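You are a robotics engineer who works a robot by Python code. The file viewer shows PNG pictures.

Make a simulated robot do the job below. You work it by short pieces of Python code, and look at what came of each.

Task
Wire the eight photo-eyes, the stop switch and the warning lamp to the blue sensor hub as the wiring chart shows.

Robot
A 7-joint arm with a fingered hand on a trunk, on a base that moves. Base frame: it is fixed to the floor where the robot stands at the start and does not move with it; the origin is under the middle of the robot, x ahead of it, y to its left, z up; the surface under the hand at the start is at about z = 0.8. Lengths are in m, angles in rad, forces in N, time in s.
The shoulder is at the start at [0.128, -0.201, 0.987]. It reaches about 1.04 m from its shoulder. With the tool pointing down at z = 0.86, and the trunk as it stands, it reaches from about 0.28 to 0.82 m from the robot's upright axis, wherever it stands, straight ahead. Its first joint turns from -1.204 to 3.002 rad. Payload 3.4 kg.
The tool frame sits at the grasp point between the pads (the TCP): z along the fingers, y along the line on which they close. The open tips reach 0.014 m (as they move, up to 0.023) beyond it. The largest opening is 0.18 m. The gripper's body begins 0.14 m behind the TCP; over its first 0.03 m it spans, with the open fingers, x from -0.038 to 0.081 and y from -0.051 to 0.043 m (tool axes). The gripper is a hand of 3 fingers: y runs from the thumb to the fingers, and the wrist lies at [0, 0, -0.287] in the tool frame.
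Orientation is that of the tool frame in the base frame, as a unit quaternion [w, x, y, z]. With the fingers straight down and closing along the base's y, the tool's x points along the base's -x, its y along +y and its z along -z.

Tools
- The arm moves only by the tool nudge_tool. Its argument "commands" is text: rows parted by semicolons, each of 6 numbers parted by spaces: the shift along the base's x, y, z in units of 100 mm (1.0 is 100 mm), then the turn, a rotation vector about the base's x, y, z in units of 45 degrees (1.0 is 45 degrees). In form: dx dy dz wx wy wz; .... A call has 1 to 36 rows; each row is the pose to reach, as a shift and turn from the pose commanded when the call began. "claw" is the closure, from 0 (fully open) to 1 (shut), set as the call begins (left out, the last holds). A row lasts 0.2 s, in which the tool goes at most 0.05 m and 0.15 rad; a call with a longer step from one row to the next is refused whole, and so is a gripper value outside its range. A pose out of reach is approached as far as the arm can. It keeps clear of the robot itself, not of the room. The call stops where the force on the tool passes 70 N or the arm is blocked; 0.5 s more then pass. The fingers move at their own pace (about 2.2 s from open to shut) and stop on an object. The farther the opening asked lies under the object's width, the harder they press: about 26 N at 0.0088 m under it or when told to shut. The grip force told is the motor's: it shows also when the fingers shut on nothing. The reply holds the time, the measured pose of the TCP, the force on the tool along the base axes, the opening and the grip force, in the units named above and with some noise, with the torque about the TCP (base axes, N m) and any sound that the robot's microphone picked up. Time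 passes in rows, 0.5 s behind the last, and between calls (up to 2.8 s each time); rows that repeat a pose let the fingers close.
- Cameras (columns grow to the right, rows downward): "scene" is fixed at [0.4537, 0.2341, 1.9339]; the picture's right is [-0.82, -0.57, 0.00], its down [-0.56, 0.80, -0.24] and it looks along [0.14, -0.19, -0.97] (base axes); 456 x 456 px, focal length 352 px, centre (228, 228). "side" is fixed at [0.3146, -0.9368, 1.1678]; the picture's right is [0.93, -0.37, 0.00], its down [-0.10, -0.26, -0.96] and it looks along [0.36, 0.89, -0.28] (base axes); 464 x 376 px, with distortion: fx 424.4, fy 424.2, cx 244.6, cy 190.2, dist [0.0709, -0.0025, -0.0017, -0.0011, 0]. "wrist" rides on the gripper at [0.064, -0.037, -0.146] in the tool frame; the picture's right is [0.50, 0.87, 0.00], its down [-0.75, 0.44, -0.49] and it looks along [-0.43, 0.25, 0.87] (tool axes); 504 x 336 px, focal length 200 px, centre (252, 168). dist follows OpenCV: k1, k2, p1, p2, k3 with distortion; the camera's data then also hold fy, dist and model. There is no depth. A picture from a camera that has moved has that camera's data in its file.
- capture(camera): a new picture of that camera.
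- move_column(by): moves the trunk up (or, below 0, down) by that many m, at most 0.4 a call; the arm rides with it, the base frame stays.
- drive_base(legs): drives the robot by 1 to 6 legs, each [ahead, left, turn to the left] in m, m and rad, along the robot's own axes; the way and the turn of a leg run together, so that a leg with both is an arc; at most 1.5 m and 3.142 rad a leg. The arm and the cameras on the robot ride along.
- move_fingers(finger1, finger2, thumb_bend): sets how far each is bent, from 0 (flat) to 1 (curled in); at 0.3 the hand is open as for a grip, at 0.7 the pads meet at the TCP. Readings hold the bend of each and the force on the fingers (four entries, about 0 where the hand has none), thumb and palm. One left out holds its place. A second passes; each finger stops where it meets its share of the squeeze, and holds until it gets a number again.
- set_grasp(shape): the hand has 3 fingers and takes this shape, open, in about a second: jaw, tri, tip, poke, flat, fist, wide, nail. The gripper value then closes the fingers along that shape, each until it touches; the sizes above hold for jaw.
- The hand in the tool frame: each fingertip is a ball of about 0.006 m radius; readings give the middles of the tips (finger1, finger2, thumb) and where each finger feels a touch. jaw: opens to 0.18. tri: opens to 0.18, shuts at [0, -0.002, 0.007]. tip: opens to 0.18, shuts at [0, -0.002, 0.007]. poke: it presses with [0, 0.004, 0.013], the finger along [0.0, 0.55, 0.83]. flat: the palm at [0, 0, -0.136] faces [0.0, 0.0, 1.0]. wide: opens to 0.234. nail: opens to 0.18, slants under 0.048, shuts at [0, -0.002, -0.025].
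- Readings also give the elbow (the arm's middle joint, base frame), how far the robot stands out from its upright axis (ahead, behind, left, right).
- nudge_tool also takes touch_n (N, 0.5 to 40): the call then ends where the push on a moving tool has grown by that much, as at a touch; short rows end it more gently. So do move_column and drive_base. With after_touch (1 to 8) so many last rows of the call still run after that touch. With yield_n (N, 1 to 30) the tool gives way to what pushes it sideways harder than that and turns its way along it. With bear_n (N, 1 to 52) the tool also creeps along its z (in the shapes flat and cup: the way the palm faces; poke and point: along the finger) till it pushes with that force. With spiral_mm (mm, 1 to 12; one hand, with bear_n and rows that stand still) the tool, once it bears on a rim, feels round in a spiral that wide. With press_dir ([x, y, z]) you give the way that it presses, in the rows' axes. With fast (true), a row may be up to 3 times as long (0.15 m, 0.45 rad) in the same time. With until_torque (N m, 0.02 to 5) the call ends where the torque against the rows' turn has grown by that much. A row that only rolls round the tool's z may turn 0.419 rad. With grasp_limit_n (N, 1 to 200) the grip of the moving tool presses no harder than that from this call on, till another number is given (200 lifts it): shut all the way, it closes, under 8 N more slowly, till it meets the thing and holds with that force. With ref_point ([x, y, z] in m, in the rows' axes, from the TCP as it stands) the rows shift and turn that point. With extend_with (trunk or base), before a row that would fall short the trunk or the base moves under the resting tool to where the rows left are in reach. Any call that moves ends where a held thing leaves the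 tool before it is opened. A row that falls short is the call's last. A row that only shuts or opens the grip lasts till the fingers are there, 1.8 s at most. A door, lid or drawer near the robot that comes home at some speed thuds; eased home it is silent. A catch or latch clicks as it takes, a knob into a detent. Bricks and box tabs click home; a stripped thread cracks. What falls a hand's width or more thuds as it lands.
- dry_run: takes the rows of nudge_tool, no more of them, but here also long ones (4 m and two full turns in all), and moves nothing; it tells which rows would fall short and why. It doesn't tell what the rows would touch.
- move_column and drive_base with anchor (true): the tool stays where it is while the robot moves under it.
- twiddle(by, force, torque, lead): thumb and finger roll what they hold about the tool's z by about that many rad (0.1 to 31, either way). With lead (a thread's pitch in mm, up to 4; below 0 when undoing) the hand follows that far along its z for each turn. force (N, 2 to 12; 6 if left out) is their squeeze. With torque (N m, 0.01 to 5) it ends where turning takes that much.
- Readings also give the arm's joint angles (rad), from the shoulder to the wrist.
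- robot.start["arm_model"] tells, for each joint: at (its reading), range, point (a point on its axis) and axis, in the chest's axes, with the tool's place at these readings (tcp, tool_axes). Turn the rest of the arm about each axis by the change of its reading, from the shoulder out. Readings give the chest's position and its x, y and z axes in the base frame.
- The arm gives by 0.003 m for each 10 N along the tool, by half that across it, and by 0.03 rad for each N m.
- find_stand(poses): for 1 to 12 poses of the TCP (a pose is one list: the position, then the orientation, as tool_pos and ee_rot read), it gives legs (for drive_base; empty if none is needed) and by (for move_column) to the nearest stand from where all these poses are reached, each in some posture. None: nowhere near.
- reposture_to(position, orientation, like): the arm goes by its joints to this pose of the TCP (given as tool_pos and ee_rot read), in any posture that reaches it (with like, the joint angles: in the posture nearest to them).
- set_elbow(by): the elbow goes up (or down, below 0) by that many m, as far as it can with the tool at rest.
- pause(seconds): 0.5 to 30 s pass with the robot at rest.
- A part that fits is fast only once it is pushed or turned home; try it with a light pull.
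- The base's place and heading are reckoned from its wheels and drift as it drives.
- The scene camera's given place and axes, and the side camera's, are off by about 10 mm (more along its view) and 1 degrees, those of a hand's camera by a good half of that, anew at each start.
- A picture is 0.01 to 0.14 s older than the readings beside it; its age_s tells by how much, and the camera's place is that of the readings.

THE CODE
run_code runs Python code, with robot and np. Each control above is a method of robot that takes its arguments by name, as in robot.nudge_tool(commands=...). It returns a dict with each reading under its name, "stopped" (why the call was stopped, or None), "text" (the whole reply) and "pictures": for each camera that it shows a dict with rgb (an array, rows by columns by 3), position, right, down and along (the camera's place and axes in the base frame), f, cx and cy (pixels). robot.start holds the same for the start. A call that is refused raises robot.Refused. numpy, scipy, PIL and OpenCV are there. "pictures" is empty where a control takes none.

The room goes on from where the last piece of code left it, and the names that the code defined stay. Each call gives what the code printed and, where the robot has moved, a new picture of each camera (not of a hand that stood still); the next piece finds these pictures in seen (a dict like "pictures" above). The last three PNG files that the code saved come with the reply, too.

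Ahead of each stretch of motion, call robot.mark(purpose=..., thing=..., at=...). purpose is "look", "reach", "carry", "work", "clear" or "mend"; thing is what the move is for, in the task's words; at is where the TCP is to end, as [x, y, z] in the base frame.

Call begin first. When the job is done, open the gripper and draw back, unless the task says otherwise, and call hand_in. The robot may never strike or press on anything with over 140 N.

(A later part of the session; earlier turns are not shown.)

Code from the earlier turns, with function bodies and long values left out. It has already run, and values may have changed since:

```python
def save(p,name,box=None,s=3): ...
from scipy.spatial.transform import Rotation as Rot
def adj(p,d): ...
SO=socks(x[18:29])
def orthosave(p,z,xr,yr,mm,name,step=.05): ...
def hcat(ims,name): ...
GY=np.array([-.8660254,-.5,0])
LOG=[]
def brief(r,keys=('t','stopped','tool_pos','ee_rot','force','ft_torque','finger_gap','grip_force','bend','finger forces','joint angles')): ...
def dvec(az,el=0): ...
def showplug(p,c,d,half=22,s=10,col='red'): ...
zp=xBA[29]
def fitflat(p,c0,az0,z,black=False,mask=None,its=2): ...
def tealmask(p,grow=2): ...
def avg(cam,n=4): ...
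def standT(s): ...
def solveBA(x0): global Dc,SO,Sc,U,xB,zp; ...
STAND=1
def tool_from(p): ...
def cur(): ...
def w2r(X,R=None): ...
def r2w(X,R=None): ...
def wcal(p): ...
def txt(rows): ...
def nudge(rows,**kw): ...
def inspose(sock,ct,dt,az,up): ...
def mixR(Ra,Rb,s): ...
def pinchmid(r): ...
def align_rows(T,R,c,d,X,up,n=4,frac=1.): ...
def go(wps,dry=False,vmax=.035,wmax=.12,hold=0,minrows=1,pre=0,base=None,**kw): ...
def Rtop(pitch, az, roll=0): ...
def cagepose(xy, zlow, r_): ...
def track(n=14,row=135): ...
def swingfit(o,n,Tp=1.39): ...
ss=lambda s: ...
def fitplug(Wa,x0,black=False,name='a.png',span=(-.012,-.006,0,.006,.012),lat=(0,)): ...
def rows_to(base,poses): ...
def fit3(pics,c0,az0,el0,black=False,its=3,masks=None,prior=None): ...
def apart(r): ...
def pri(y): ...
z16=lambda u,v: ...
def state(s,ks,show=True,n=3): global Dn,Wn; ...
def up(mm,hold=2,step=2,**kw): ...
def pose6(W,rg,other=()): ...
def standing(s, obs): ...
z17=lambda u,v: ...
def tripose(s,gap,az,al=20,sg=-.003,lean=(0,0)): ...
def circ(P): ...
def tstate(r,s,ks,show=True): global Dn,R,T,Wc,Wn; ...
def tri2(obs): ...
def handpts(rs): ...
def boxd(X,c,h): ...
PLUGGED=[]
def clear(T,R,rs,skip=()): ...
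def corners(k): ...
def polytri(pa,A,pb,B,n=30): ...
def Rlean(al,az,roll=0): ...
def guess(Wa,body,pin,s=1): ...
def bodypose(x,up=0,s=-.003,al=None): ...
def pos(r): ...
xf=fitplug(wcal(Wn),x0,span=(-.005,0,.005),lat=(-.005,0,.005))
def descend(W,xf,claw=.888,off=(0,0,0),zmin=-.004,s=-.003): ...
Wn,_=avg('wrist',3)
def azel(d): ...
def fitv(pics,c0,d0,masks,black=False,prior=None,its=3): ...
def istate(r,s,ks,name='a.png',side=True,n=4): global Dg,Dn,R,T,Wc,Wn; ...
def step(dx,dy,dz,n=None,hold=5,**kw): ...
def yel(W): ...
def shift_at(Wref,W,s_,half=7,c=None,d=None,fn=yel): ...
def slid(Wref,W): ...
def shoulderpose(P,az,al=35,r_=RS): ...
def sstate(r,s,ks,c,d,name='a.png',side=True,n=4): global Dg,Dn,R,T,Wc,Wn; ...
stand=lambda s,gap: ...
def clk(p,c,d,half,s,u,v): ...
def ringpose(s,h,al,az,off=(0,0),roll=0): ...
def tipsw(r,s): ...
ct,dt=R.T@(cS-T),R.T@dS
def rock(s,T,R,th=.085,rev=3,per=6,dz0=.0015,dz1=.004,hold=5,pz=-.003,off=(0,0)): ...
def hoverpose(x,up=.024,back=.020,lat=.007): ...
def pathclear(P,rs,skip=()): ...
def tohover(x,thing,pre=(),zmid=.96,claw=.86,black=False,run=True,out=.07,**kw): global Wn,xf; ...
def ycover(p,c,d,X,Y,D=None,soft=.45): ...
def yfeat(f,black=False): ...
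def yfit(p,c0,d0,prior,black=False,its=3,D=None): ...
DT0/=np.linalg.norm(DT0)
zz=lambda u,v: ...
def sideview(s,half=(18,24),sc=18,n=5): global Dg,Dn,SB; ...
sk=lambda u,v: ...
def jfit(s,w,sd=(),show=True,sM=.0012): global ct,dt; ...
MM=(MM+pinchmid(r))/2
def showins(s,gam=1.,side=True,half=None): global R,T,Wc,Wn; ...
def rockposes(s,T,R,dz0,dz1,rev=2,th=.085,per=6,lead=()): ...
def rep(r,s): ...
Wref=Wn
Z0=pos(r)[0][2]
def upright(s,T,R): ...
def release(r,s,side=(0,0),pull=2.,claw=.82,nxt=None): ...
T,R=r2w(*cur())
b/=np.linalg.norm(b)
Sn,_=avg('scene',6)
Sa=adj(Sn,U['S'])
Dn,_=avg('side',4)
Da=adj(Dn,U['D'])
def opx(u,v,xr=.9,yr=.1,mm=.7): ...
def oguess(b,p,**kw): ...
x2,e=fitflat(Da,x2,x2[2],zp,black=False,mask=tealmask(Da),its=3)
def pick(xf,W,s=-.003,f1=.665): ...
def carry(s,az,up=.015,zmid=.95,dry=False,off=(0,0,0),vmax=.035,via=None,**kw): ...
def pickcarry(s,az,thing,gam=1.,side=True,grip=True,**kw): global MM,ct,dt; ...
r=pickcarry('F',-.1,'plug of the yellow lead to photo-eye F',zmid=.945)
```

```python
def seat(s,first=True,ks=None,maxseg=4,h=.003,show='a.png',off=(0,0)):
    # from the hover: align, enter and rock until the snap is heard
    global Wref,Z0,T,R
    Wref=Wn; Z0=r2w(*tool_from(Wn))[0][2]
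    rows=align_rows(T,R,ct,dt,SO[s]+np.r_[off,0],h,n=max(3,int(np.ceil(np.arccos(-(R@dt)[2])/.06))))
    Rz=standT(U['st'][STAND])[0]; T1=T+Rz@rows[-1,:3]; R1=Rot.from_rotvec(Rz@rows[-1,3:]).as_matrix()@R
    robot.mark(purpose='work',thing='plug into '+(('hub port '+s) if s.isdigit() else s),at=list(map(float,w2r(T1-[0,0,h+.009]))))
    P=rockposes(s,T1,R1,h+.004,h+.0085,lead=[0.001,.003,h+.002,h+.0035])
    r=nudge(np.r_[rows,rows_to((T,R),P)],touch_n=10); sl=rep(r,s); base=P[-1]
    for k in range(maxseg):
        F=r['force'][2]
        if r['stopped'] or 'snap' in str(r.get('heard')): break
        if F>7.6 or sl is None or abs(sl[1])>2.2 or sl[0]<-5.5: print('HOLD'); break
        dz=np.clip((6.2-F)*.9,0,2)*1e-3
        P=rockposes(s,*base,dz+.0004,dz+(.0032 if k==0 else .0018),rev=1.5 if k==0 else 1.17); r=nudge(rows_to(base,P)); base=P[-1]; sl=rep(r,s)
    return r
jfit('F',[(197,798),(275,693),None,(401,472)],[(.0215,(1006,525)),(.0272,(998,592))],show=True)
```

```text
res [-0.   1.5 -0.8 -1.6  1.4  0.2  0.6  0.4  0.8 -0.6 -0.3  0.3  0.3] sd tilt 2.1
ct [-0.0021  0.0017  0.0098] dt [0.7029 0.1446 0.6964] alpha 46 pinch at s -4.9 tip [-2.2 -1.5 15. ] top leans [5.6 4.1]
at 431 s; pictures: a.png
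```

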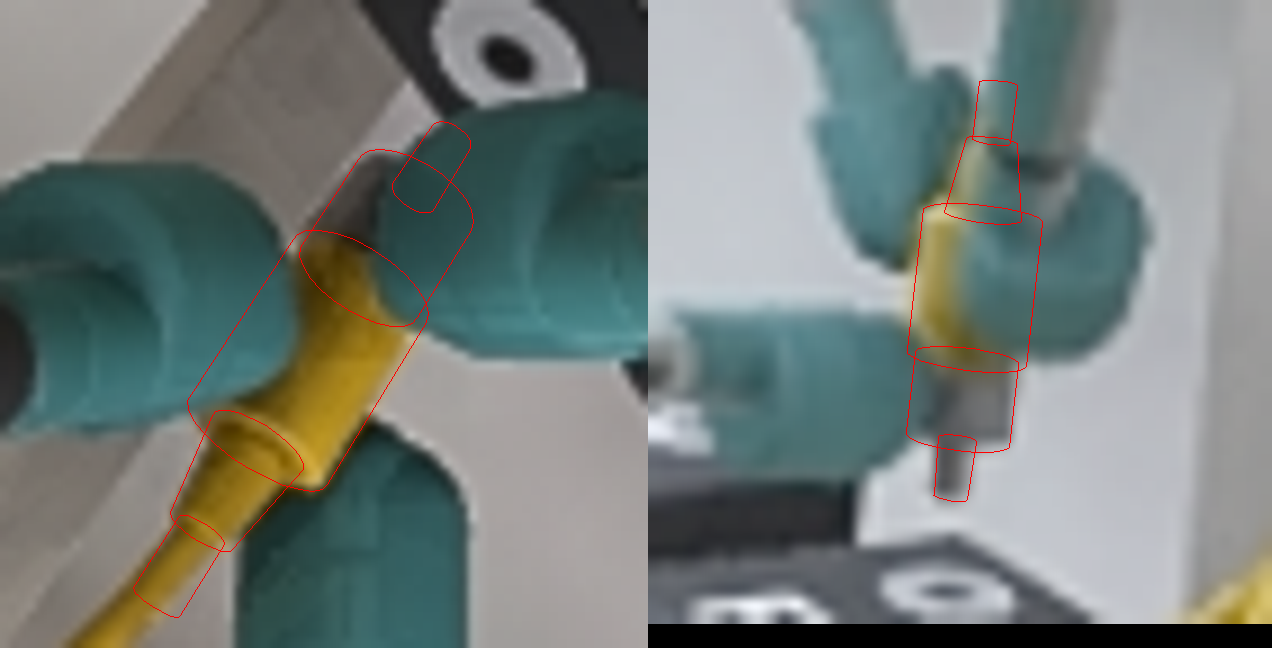

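```python
S_K=np.array([-.0200,-.0106,.0272])
r=seat('F'); istate(r,'F',['F','E','G'])
```

```text
t 435.9  z -20.6 F [-1.4, -0.5, 3.3] ff [0.0, 8.7, 9.0] slid [-0.8 -0.7] HEARD None
t 438.3  z -25.0 F [-1.4, -0.9, 8.9] ff [0.0, 9.3, 10.6] slid [-3.2 -1.2] HEARD None
HOLD
pose6 mm [-2.3  1.4  0.9] deg [0.1  0.   0.01] rms 0.07
t 438.3  | rings 2 tip [ 0.9  0.1 -9.5] top leans [-0.6  0.1] F [-1.4, -0.9, 8.9] M [-0.01, -0.04, -0.02] ff [0.0, 9.3, 10.6] []
at 438 s; pictures: scene, wrist, side, a.png
```

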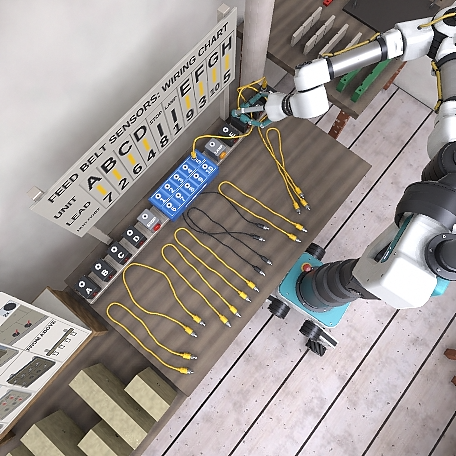

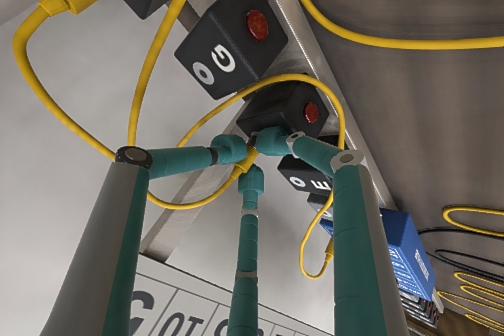

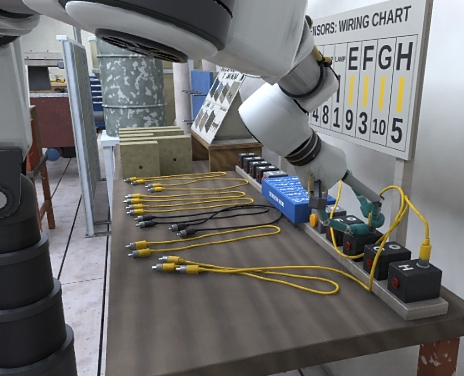

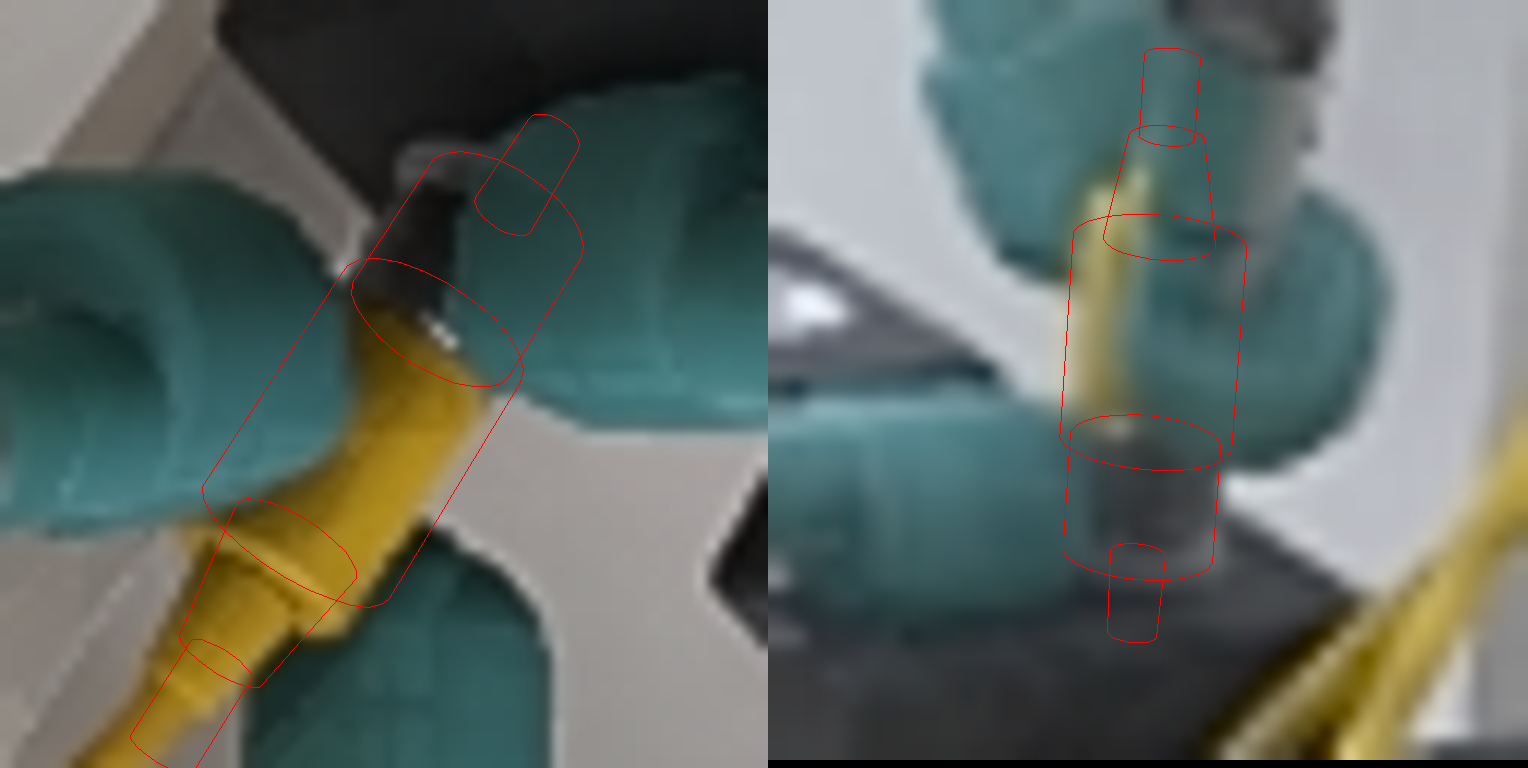

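```python
P=rockposes('F',T+[-.0007,-.0004,0],R,-.0012,-.0005,rev=1.5); P+=[P[-1]]*2
r=nudge(rows_to((T,R),P)); sl=rep(r,'F'); istate(r,'F',['F','E','G'])
```

```text
t 440.8  z -25.3 F [-0.45, -0.39, 3.84] ff [0.0, 9.2, 10.1] slid [-2.6 -1. ] HEARD snap
pose6 mm [-2.1  0.6  0.4] deg [ 0.13 -0.   -0.03] rms 0.08
t 440.8  | rings 2 tip [ -0.2   0.  -10.7] top leans [-0.3  0. ] F [-0.45, -0.39, 3.84] M [0.01, -0.03, -0.03] ff [0.0, 9.2, 10.1] ['heard: snap']
at 441 s; pictures: scene, wrist, side, a.png
```

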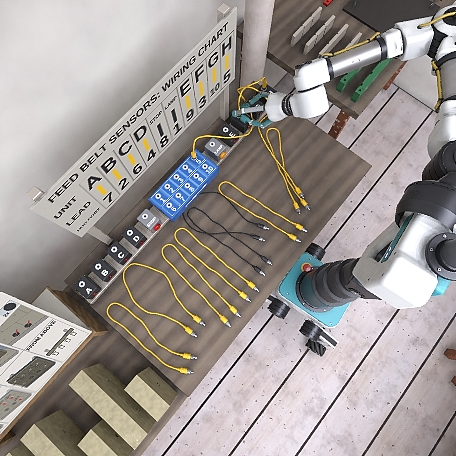

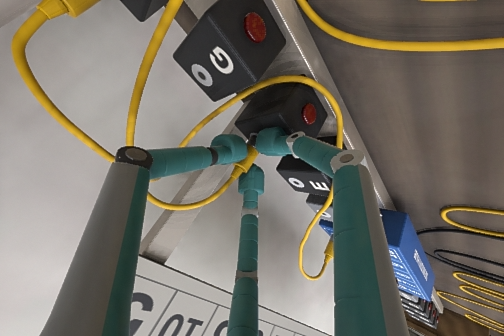

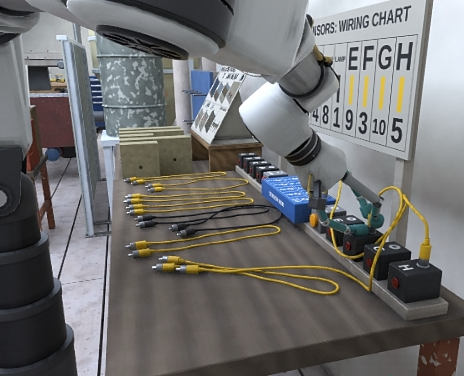

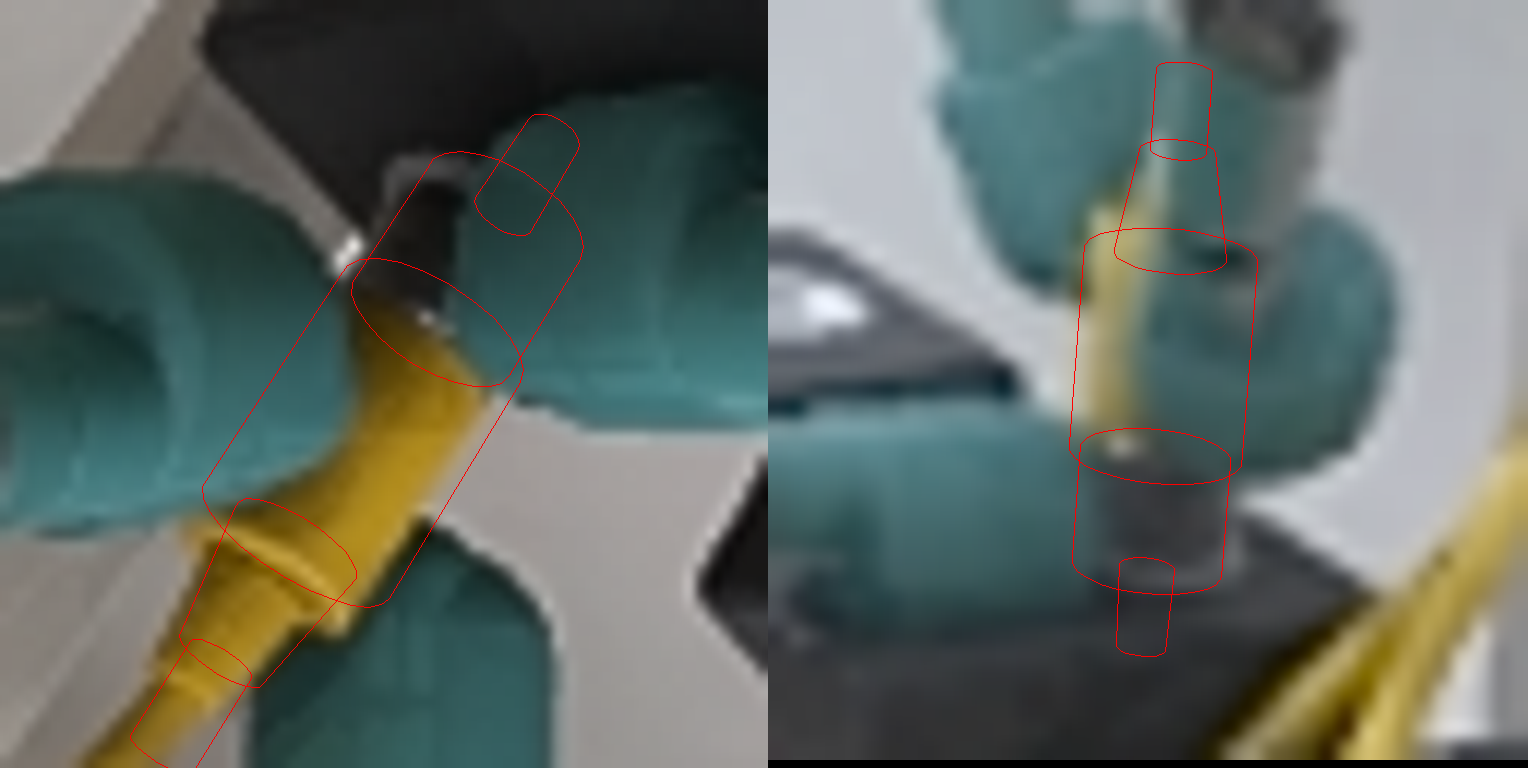

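```python
r=release(r,'F')
Sn,_=avg('scene',8); Sa=adj(Sn,U['S']); Dn,_=avg('side',6); Da=adj(Dn,U['D'])
hcat([orthosave(Sa,zp,(.40,.56),(-.32,-.16),.25,None,step=.02),orthosave(Da,zp-.003,(.40,.56),(-.32,-.16),.25,None,step=.02)],'a.png'); save(Dn,'b.png',(140,245,240,290),10)
```

```text
pull: F [0.44, 0.13, -3.88] rose 1.3 HEARD None
at 442 s; pictures: scene, wrist, side, a.png, b.png
```

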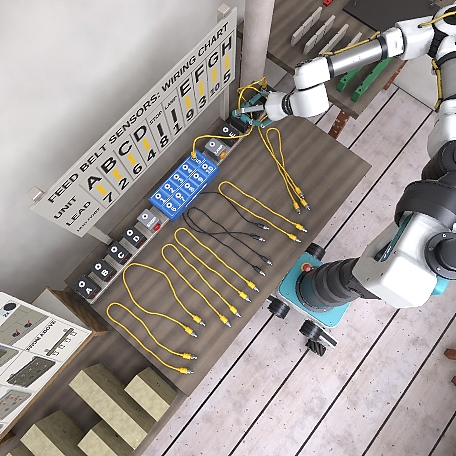

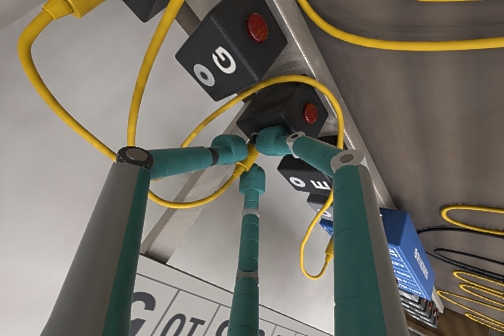

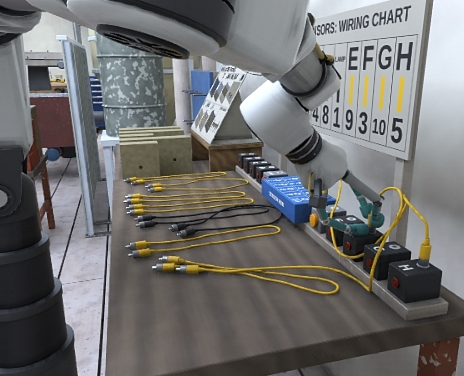

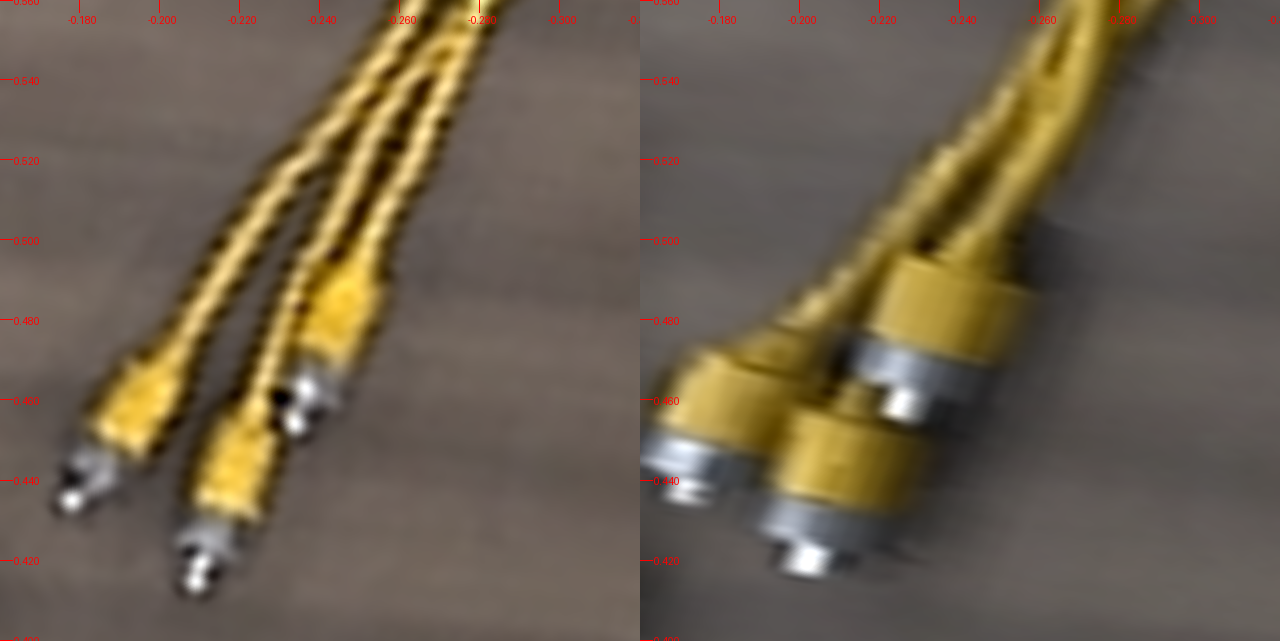

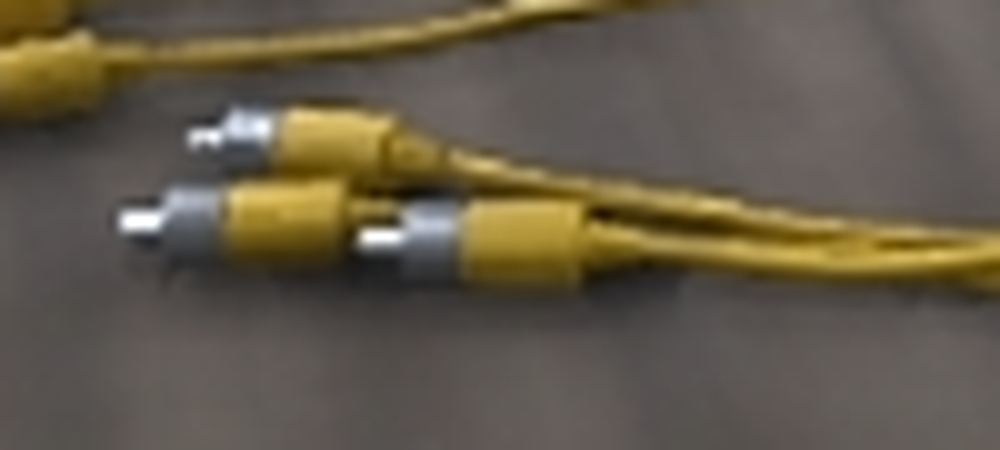

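```python
def descend(W,xf,claw=.888,off=(0,0,0),zmin=-.0058,s=-.003):
    T,R=r2w(*tool_from(W)); Tp,Rp=bodypose(xf,0,s); Tp=Tp+off; h=T[2]-Tp[2]
    ups=list(np.arange(h-.004,.0045,-.0045))+list(np.arange(.003,zmin-1e-6,-.00175)); P=[]
    if h<.012: ups=[h]+ups
    for u in ups:
        s=np.clip((h-u)/(h-.011),0,1) if h>=.012 else 1; P.append((np.r_[T[:2]+(Tp[:2]-T[:2])*s,Tp[2]+u],mixR(R,Rp,s)))
    P.append((P[-1][0]+[0,0,.0003],Rp))
    r=nudge(rows_to((T,R),P),claw=claw,touch_n=1.6,after_touch=1,grasp_limit_n=16)
    T2,R2=pos(r); print('end - plan mm',np.round((T2-Tp)*1000,1),'rows',len(P),(r['stopped'] or '')[:18],r['force'],r['finger forces']); return r
def leave(side=0.,out=.05):
    T,R=r2w(*cur()); b=-R[:,2]*[1,1,0]; b/=np.linalg.norm(b); n=np.array([b[1],-b[0],0])
    return [(T+b*.003+[0,0,.012],R),(T+b*.025+n*side*.4+[0,0,.035],R)]
x3=np.array([.481,-.246,-.42])
r=tohover(x3,'other plug of the yellow lead, for hub port 3',pre=leave(.01),out=.08,zmid=.95,vmax=.04,wmax=.135,claw=.86)
```

```text
21 every row is in reach
clear ('bench', (23, 44))
rows 21 miss mm [-1.4  1.5  1.6] deg [0.  0.1 0.2]
t=446.5; stopped=None; force=[-0.6, -0.2, -0.7]; joint angles=[1.332, 0.944, -1.852, 1.59, -1.025, 1.529, 1.977]
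plug [ 0.4825 -0.2445 -0.3303] moved mm [1.5 1.5] deg 5.1 e [np.float64(1.44), np.float64(1.44), np.float64(1.44)]
at 446 s; pictures: scene, wrist, side, a.png
```

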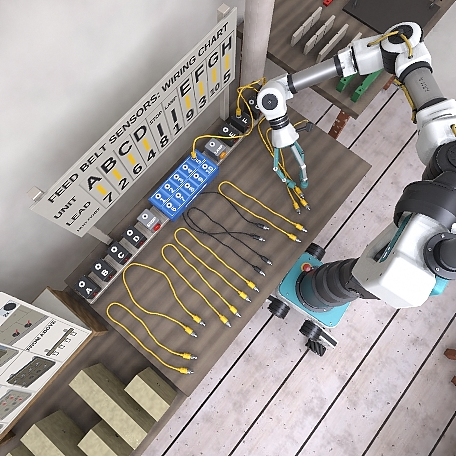

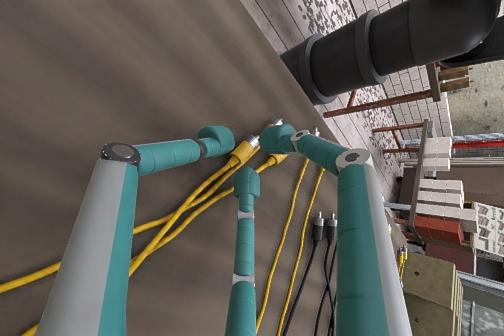

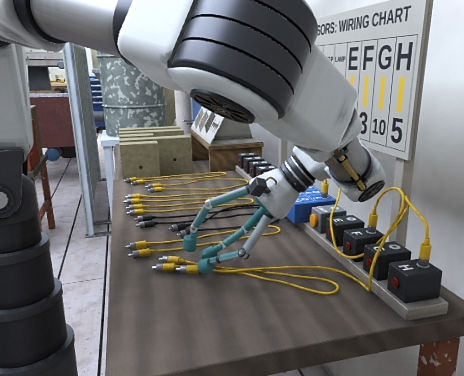

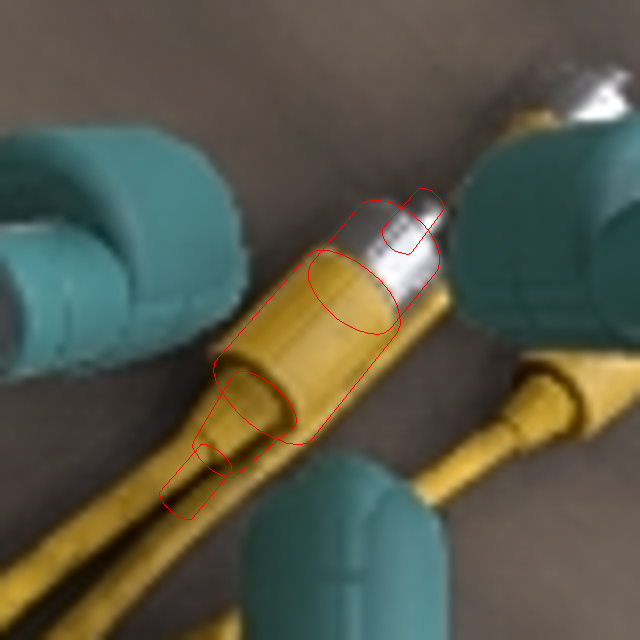

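```python
x3=np.array([.4822,-.2455,-.43]); dv=dvec(x3[2]); nr=np.array([-dv[1],dv[0],0]); nr*=-np.sign(nr[1])
T,R=r2w(*tool_from(Wn)); Tp,Rp=bodypose(x3,0,-.001); Tp=Tp-[0,0,.0012]
P=[(T+(Tp+nr*.004+[0,0,.016]-T)*u,mixR(R,Rp,u)) for u in(.5,1)]+[(Tp+nr*a+[0,0,z],Rp) for a,z in[(.004,.011),(.0045,.0072),(.009,.0068),(.014,.0068),(.0185,.0068)]]
r=nudge(rows_to((T,R),P),touch_n=6); brief(r,('t','stopped','force','finger forces'))
Wn,_=avg('wrist',3); xf=fitplug(wcal(Wn),x3+np.r_[nr[:2]*.013,.1],span=(0,),lat=(-.004,0,.004),name=None); showplug(wcal(Wn),np.r_[xf[:2],zp],dvec(xf[2]),40,8).save('a.png')
```

```text
t=448.9; stopped=None; force=[-0.8, -0.4, -0.2]; finger forces=[0.1, 0.2, 0.0, 0.0, 0.0, 0.0]
plug [ 0.478  -0.2598 -0.4097] moved mm [ 1.2 -2.5] deg -4.6 e [np.float64(1.02), np.float64(1.03), np.float64(1.03)]
at 449 s; pictures: scene, wrist, side, a.png
```

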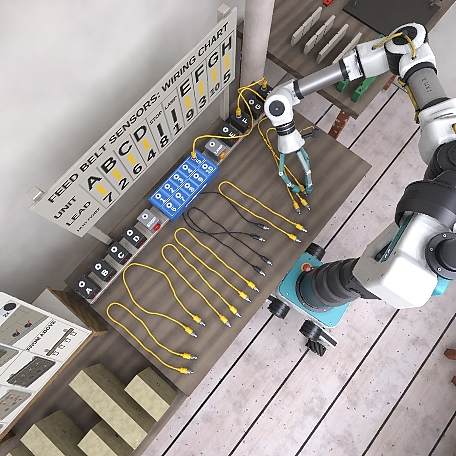

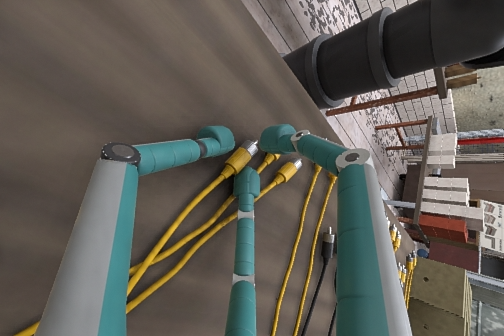

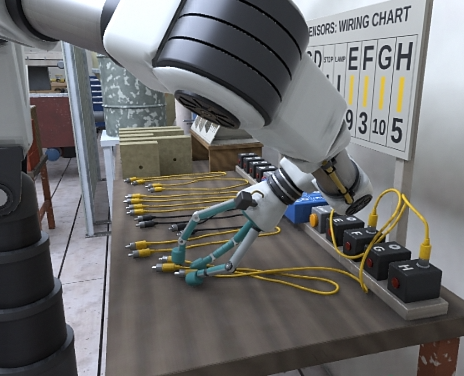

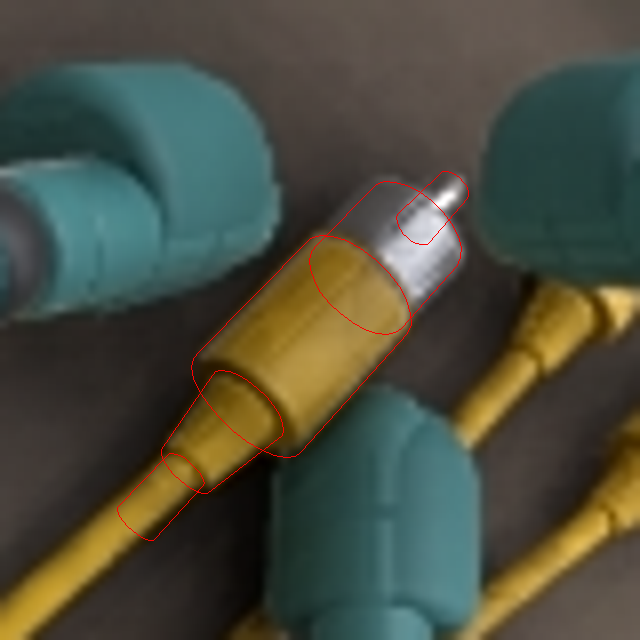

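```python
_pick=pick
pick=lambda xf,W,s=-.003,f1=.645:_pick(xf,W,s,f1)
r=pickcarry('3',.15,'plug of the yellow lead to hub port 3',zmid=.955)
```

```text
end - plan mm [-2.3 -1.   1. ] rows 8  [0.1, 0.3, 0.6] [0.0, 0.0, 0.0, 0.1, 0.6, 0.0]
tips apart 21.5 touches apart 15.5 psi [ 35. -14.]
[0.1, 7.7, 0.0, 0.0, 7.5, 0.0] [[-0.0013, 0.0081, 0.0033], [-0.0001, -0.0132, 0.006]] [0.4, 0.5, 0.4]
clear ('bench', (26, 44))
18 every row is in reach
rows 18 miss mm [-0.7 -1.3  0.1] deg [-0.1 -0.1  0.1]
t=456.6; stopped=None; force=[0.3, -0.1, -0.6]; finger forces=[0.0, 7.0, 0.0, 0.0, 7.1, 0.1]; fingertips=[[0.017, 0.0095, 0.0063], [-0.0058, 0.0072, 0.0041], [-0.0001, -0.0132, 0.006]]
tips apart 21.3 touches apart 13.9 psi [24. 20.]
M [-0.0028 -0.0038  0.0058]
pose6 mm [-2.8  0.1 -0.2] deg [ 0.16  0.02 -0.14] rms 0.21
rings ['3', '4', '8', '9', '1']
at 457 s; pictures: scene, wrist, side, a.png
```

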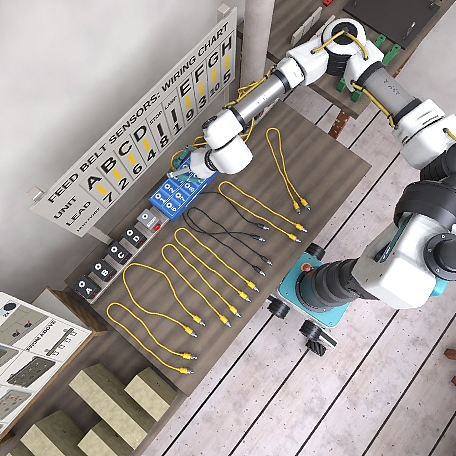

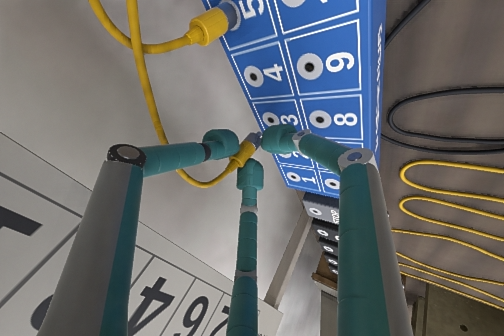

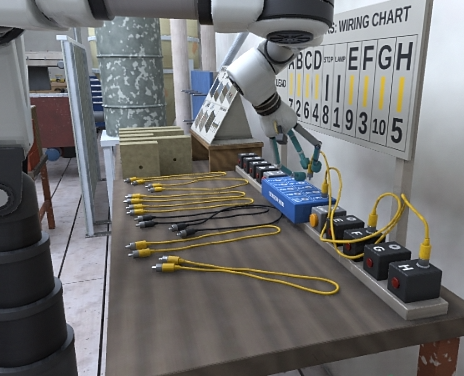

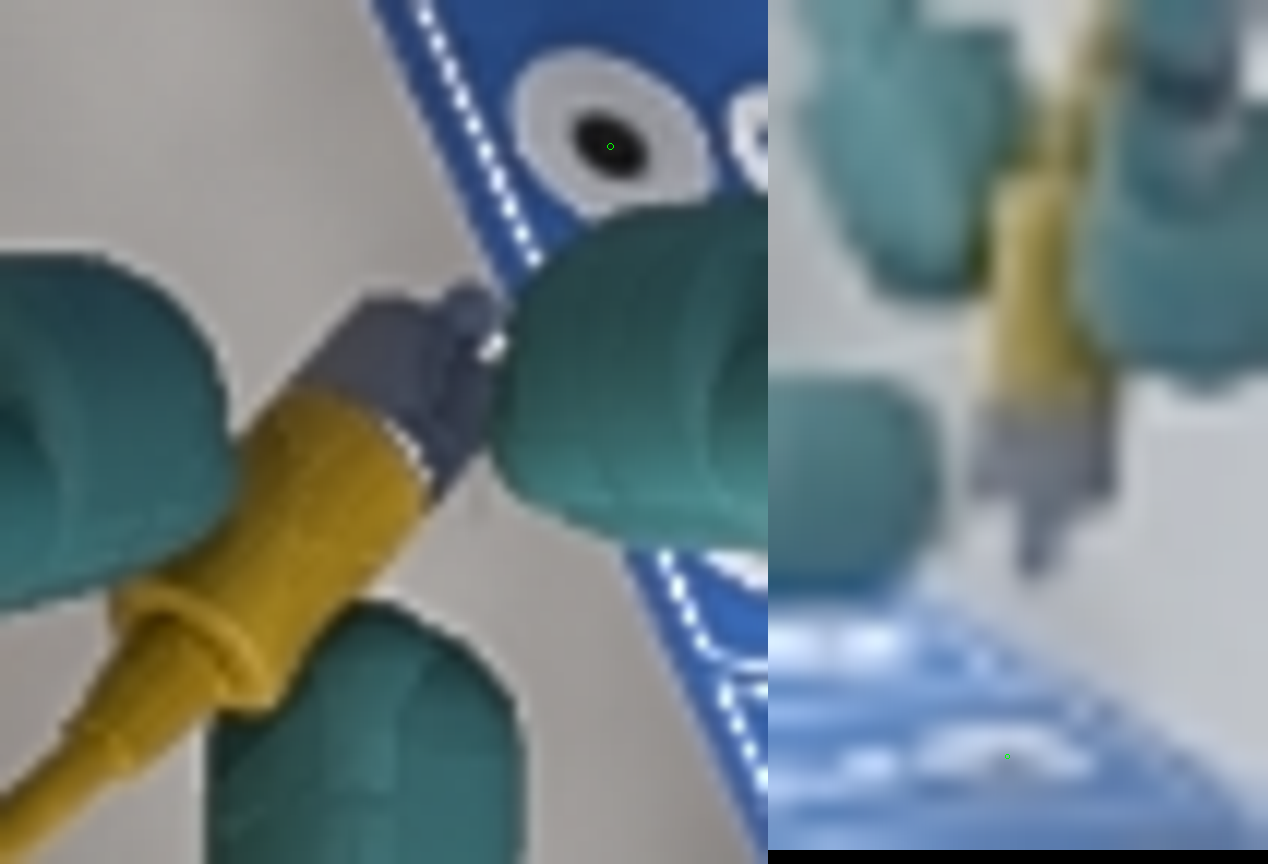

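```python
print(LOG[-3]['text'][-260:])
jfit('3',[(98,748),(192,652),(470,312)],[(.010,(1045,403)),(.0215,(1042,492)),(.0272,(1035,555))],show=False)
def centring(r):
    t=np.array(r['fingertips']); L=t[1]-t[2]; n=np.cross(L,dt); n/=np.linalg.norm(n); n*=np.sign(n@GY)
    print('axis beyond the tips line mm %.1f'%(((ct-t[2])@n)*1e3),'finger1 gap mm %.1f'%((np.linalg.norm(np.cross(t[0]-ct,dt))-.0125)*1e3))
centring(r)
```

```text
k travel left (down, up): [-0.36, 0.182]
robot x, y, heading: [0.1807, -0.0799, -0.003]
stands out: [0.563, 0.286, 0.268, 0.579]
chest position: [0.196, -0.0866, 1.2536]
chest axes: [[0.9994, 0.0014, -0.0336], [-0.0012, 1.0, 0.0048], [0.0336, -0.0048, 0.9994]]
res [ 1.4 -0.1 -1.7 -0.   0.4  0.1  0.7 -1.3 -0.2  0.8 -0.1  0.1 -0.2 -0.2  0.2] sd tilt 1.2
ct [-0.0016 -0.0043  0.0071] dt [0.6115 0.2639 0.7459] alpha 42 pinch at s -1.6 tip [ 1.6 -0.4 18.1] top leans [ 2.9 -3.3]
axis beyond the tips line mm 0.5 finger1 gap mm 5.6
at 457 s; pictures: none, as the robot has not moved
```

```python
def seat(s,maxseg=4,h=.003,off=(0,0),f1=.668,deep=.0108,rev=3.33,th=.095):
    global Wref,Z0,T,R
    Wref=Wn; Z0=r2w(*tool_from(Wn))[0][2]
    rows=align_rows(T,R,ct,dt,SO[s]+np.r_[off,0],h,n=max(3,int(np.ceil(np.arccos(-(R@dt)[2])/.06))))
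    Rz=standT(U['st'][STAND])[0]; T1=T+Rz@rows[-1,:3]; R1=Rot.from_rotvec(Rz@rows[-1,3:]).as_matrix()@R
    P=rockposes(s,T1,R1,h+.004,h+deep,rev=rev,th=th,lead=[0.001,.003,h+.002,h+.0035]); P+=[P[-1]]*2; rows=np.r_[rows,rows_to((T,R),P)]
    d=robot.dry_run(commands=txt(rows))
    if 'every row' not in d['text']: print(d['text'][:500]); return None
    robot.mark(purpose='work',thing='plug into '+(('hub port '+s) if s.isdigit() else s),at=list(map(float,w2r(T1-[0,0,h+.009]))))
    if f1:
        r=robot.move_fingers(finger1=f1); LOG.append(r)
        if r['finger forces'][0]>.8: print('finger1 touches',r['finger forces']); return None
    r=nudge(rows,touch_n=10.5); rep(r,s); return more(r,s,P[-1],maxseg,th)
def more(r,s,base,maxseg=4,th=.095):
    for k in range(maxseg):
        if r['stopped'] or 'snap' in str(r.get('heard')): break
        F=np.array(r['mean force']); sl=slid(Wref,avg('wrist',2)[0])
        if F[2]>9.5 or abs(sl[1])>2.4 or sl[0]<-6 or r['finger forces'][0]>3: print('HOLD'); break
        dz=np.clip((6.3-F[2])*.7,-1.5,1.5)*1e-3; b2=(base[0]+np.r_[np.clip(F[:2]*.0004,-.0008,.0008),0],base[1])
        P=rockposes(s,*b2,dz+.0002,dz+.0016,rev=1.34,th=th); P+=[P[-1]]*2; r=nudge(rows_to(base,P)); base=P[-1]; rep(r,s)
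    return r
print(LOG[-3]['text'][:200])
r=seat('3')
if r and 'snap' in str(r.get('heard')): r=release(r,'3')
elif r: istate(r,'3',['3','4','8','9','1','2'])
```

```text
t: 451.5
tool_pos: [0.4777, -0.2633, 0.8198]
ee_rot: [-0.366, -0.052, 0.911, 0.184]
force: [0.1, 0.3, 0.6]
ft_torque: [0.03, 0.02, 0.0]
finger_gap: 0.0213
grip_force: 0.1
shape: jaw
bend: [0.66, 0.66,
t 463.4  z -24.8 F [-0.88, -2.24, 6.94] ff [0.0, 6.8, 8.8] slid [-5.  -1.7] HEARD None
t 465.7  z -26.4 F [-0.87, -1.96, 6.69] ff [0.0, 7.1, 8.9] slid [-6.3 -1.8] HEARD None
HOLD
pose6 mm [-1.7 -0.6  0.8] deg [ 0.11 -0.08 -0.24] rms 0.18
t 465.7  | rings 4 tip [-0.6 -0.1 -8. ] top leans [-0.2  0. ] F [-0.87, -1.96, 6.69] M [0.01, -0.05, -0.04] ff [0.0, 7.1, 8.9] []
at 466 s; pictures: scene, wrist, side, a.png
```

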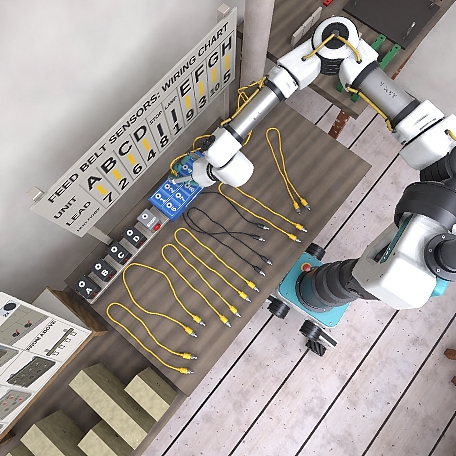

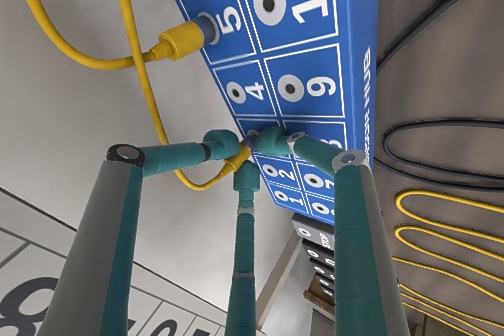

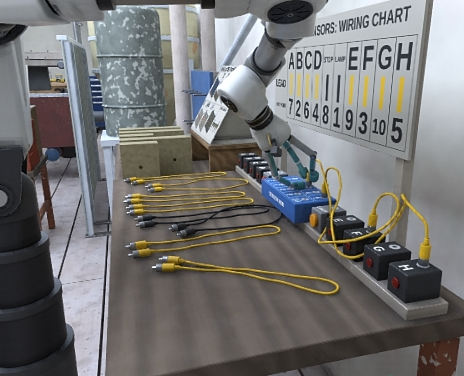

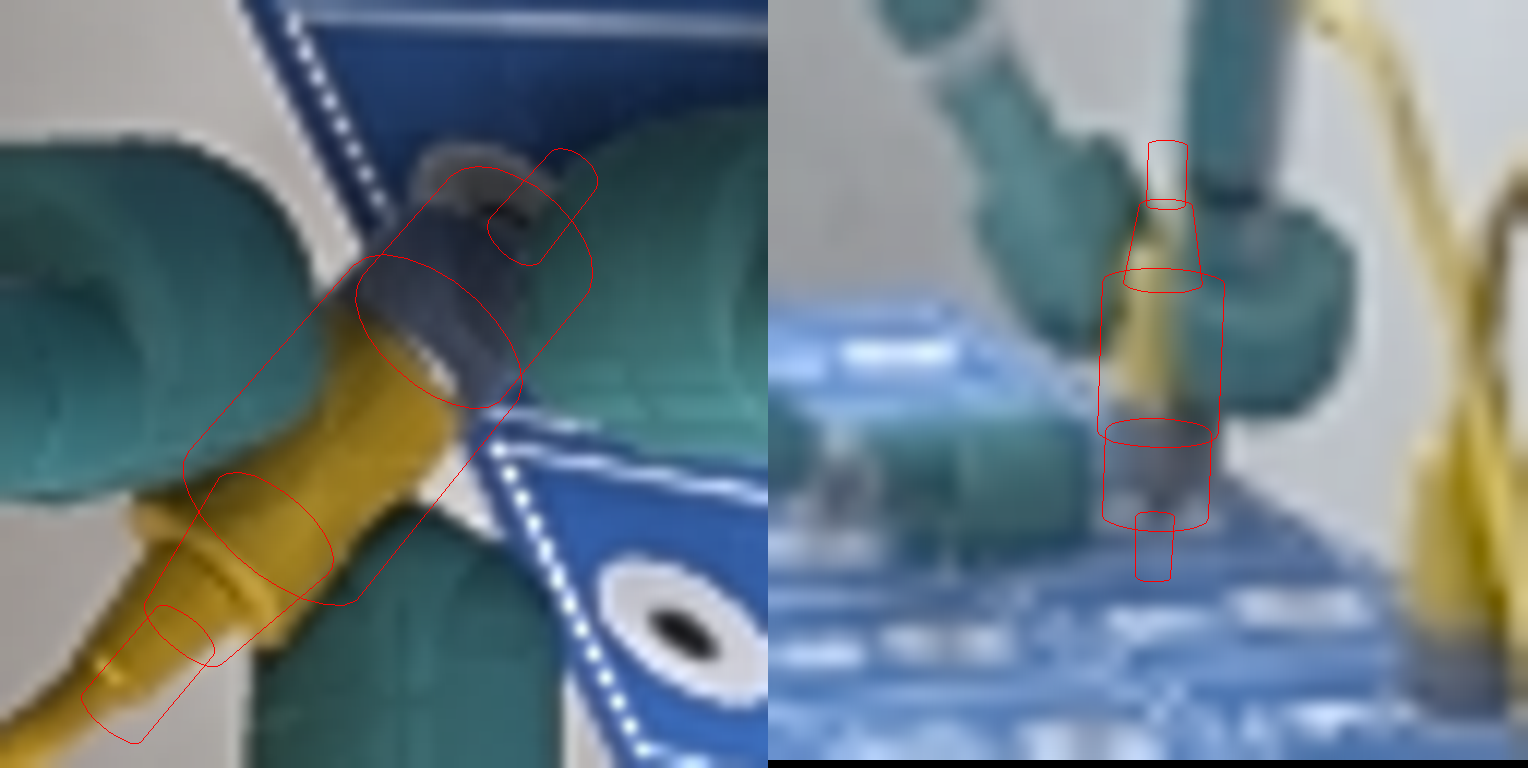

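```python
r=step(-.8,-1.8,1.5,n=3,hold=4); rep(r,'3'); istate(r,'3',['3','4','8','9','1','2']); tipsw(r,'3'); apart(r)
save(Wn,'b.png',(232,118,276,162),18)
```

```text
t 467.2  z -27.2 F [-0.14, -0.58, 4.95] ff [0.0, 7.2, 7.3] slid [-6.2 -1.7] HEARD None
pose6 mm [-2.   1.6  0.6] deg [ 0.02 -0.03 -0.15] rms 0.13
t 467.2  | rings 4 tip [-1.7 -0.8 -7.8] top leans [-0.2  0. ] F [-0.14, -0.58, 4.95] M [-0.02, -0.07, -0.02] ff [0.0, 7.2, 7.3] []
 tips [array([-17.4,   0. ,   9.2]), array([-3.4, 10.5, 25.4]), array([ 1.2, -9.1, 24.2])]
 touch [None, array([-1.4,  8.8, 25.7]), array([ 1.9, -5. , 24.1])]
tips apart 20.1 touches apart 14.3 psi [40. 19.]
at 467 s; pictures: scene, wrist, side, a.png, b.png
```

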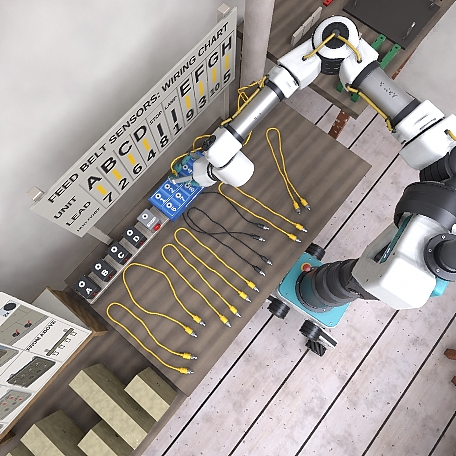

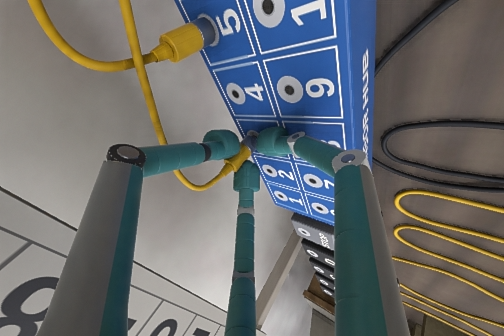

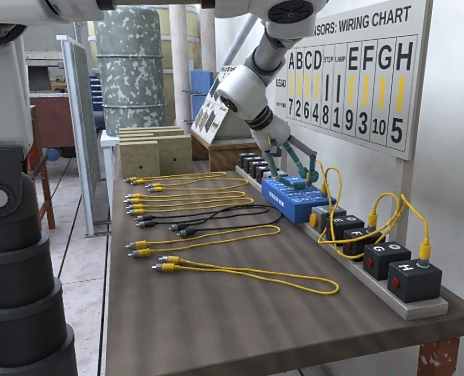

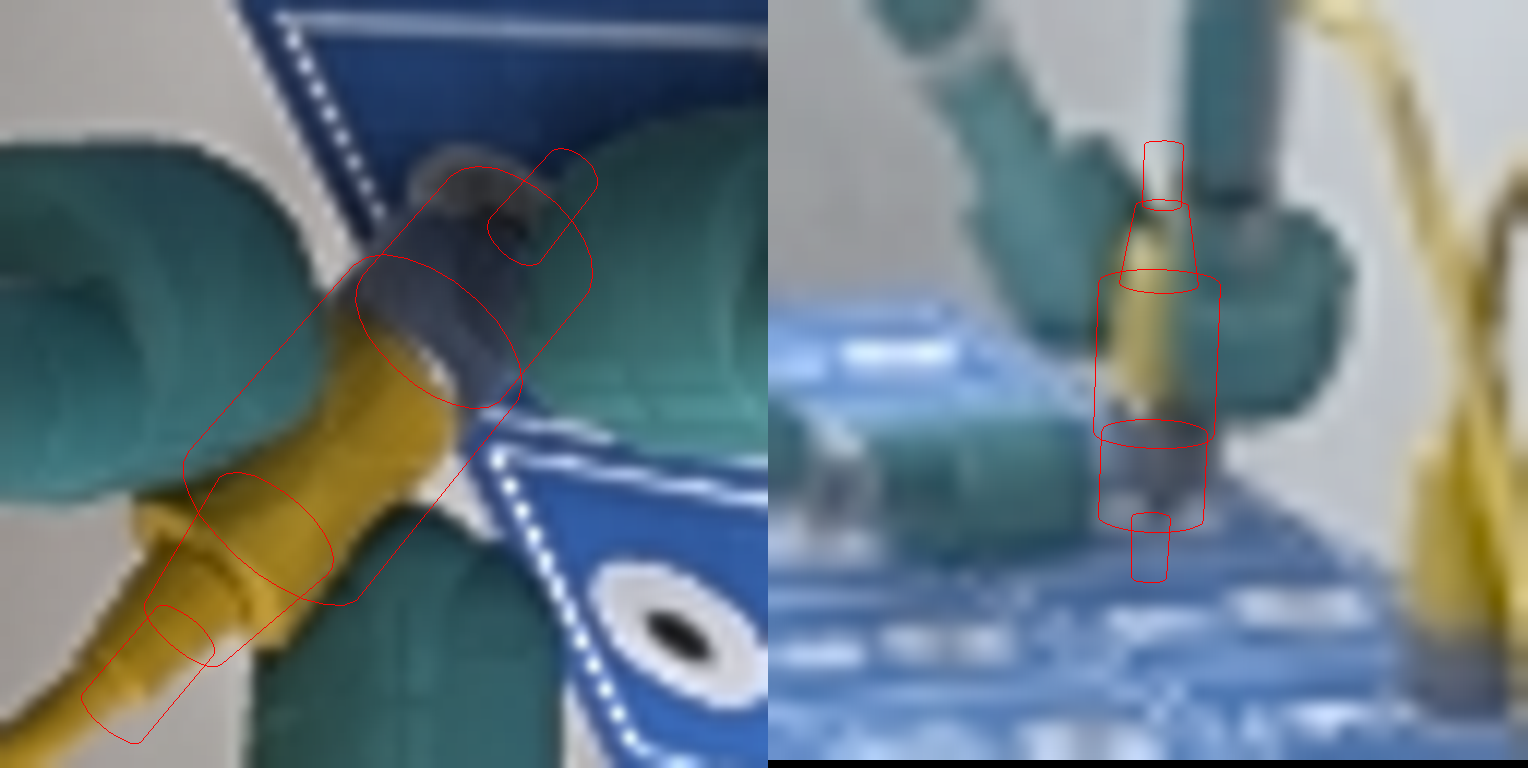

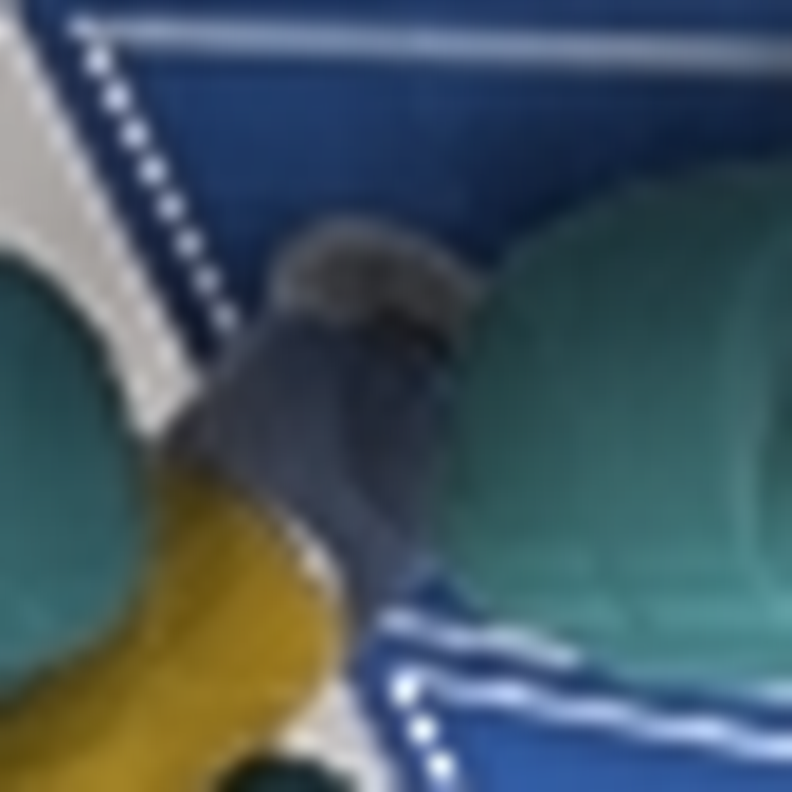

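```python
r=step(0,-.5,5.6,n=3,hold=5); rep(r,'3'); istate(r,'3',['3','4','8','9','1','2']); tipsw(r,'3'); apart(r)
```

```text
t 468.9  z -25.2 F [-0.69, -0.07, -3.14] ff [0.0, 7.1, 7.3] slid [-3.9 -0.1] HEARD None
pose6 mm [-1.2  0.8 -0. ] deg [ 0.12  0.   -0.17] rms 0.14
t 468.9  | rings 4 tip [-0.7 -1.8 -5.6] top leans [0.2 0. ] F [-0.69, -0.07, -3.14] M [0.0, 0.04, 0.0] ff [0.0, 7.1, 7.3] []
 tips [array([-16.3,  -1. ,  11.6]), array([-4.3, 10.1, 26.7]), array([ 1.4, -8.4, 26.3])]
 touch [None, array([-1.7,  7.5, 26.2]), array([ 2.1, -5.8, 25.7])]
tips apart 19.4 touches apart 13.8 psi [35. 23.]
at 469 s; pictures: scene, wrist, side, a.png
```

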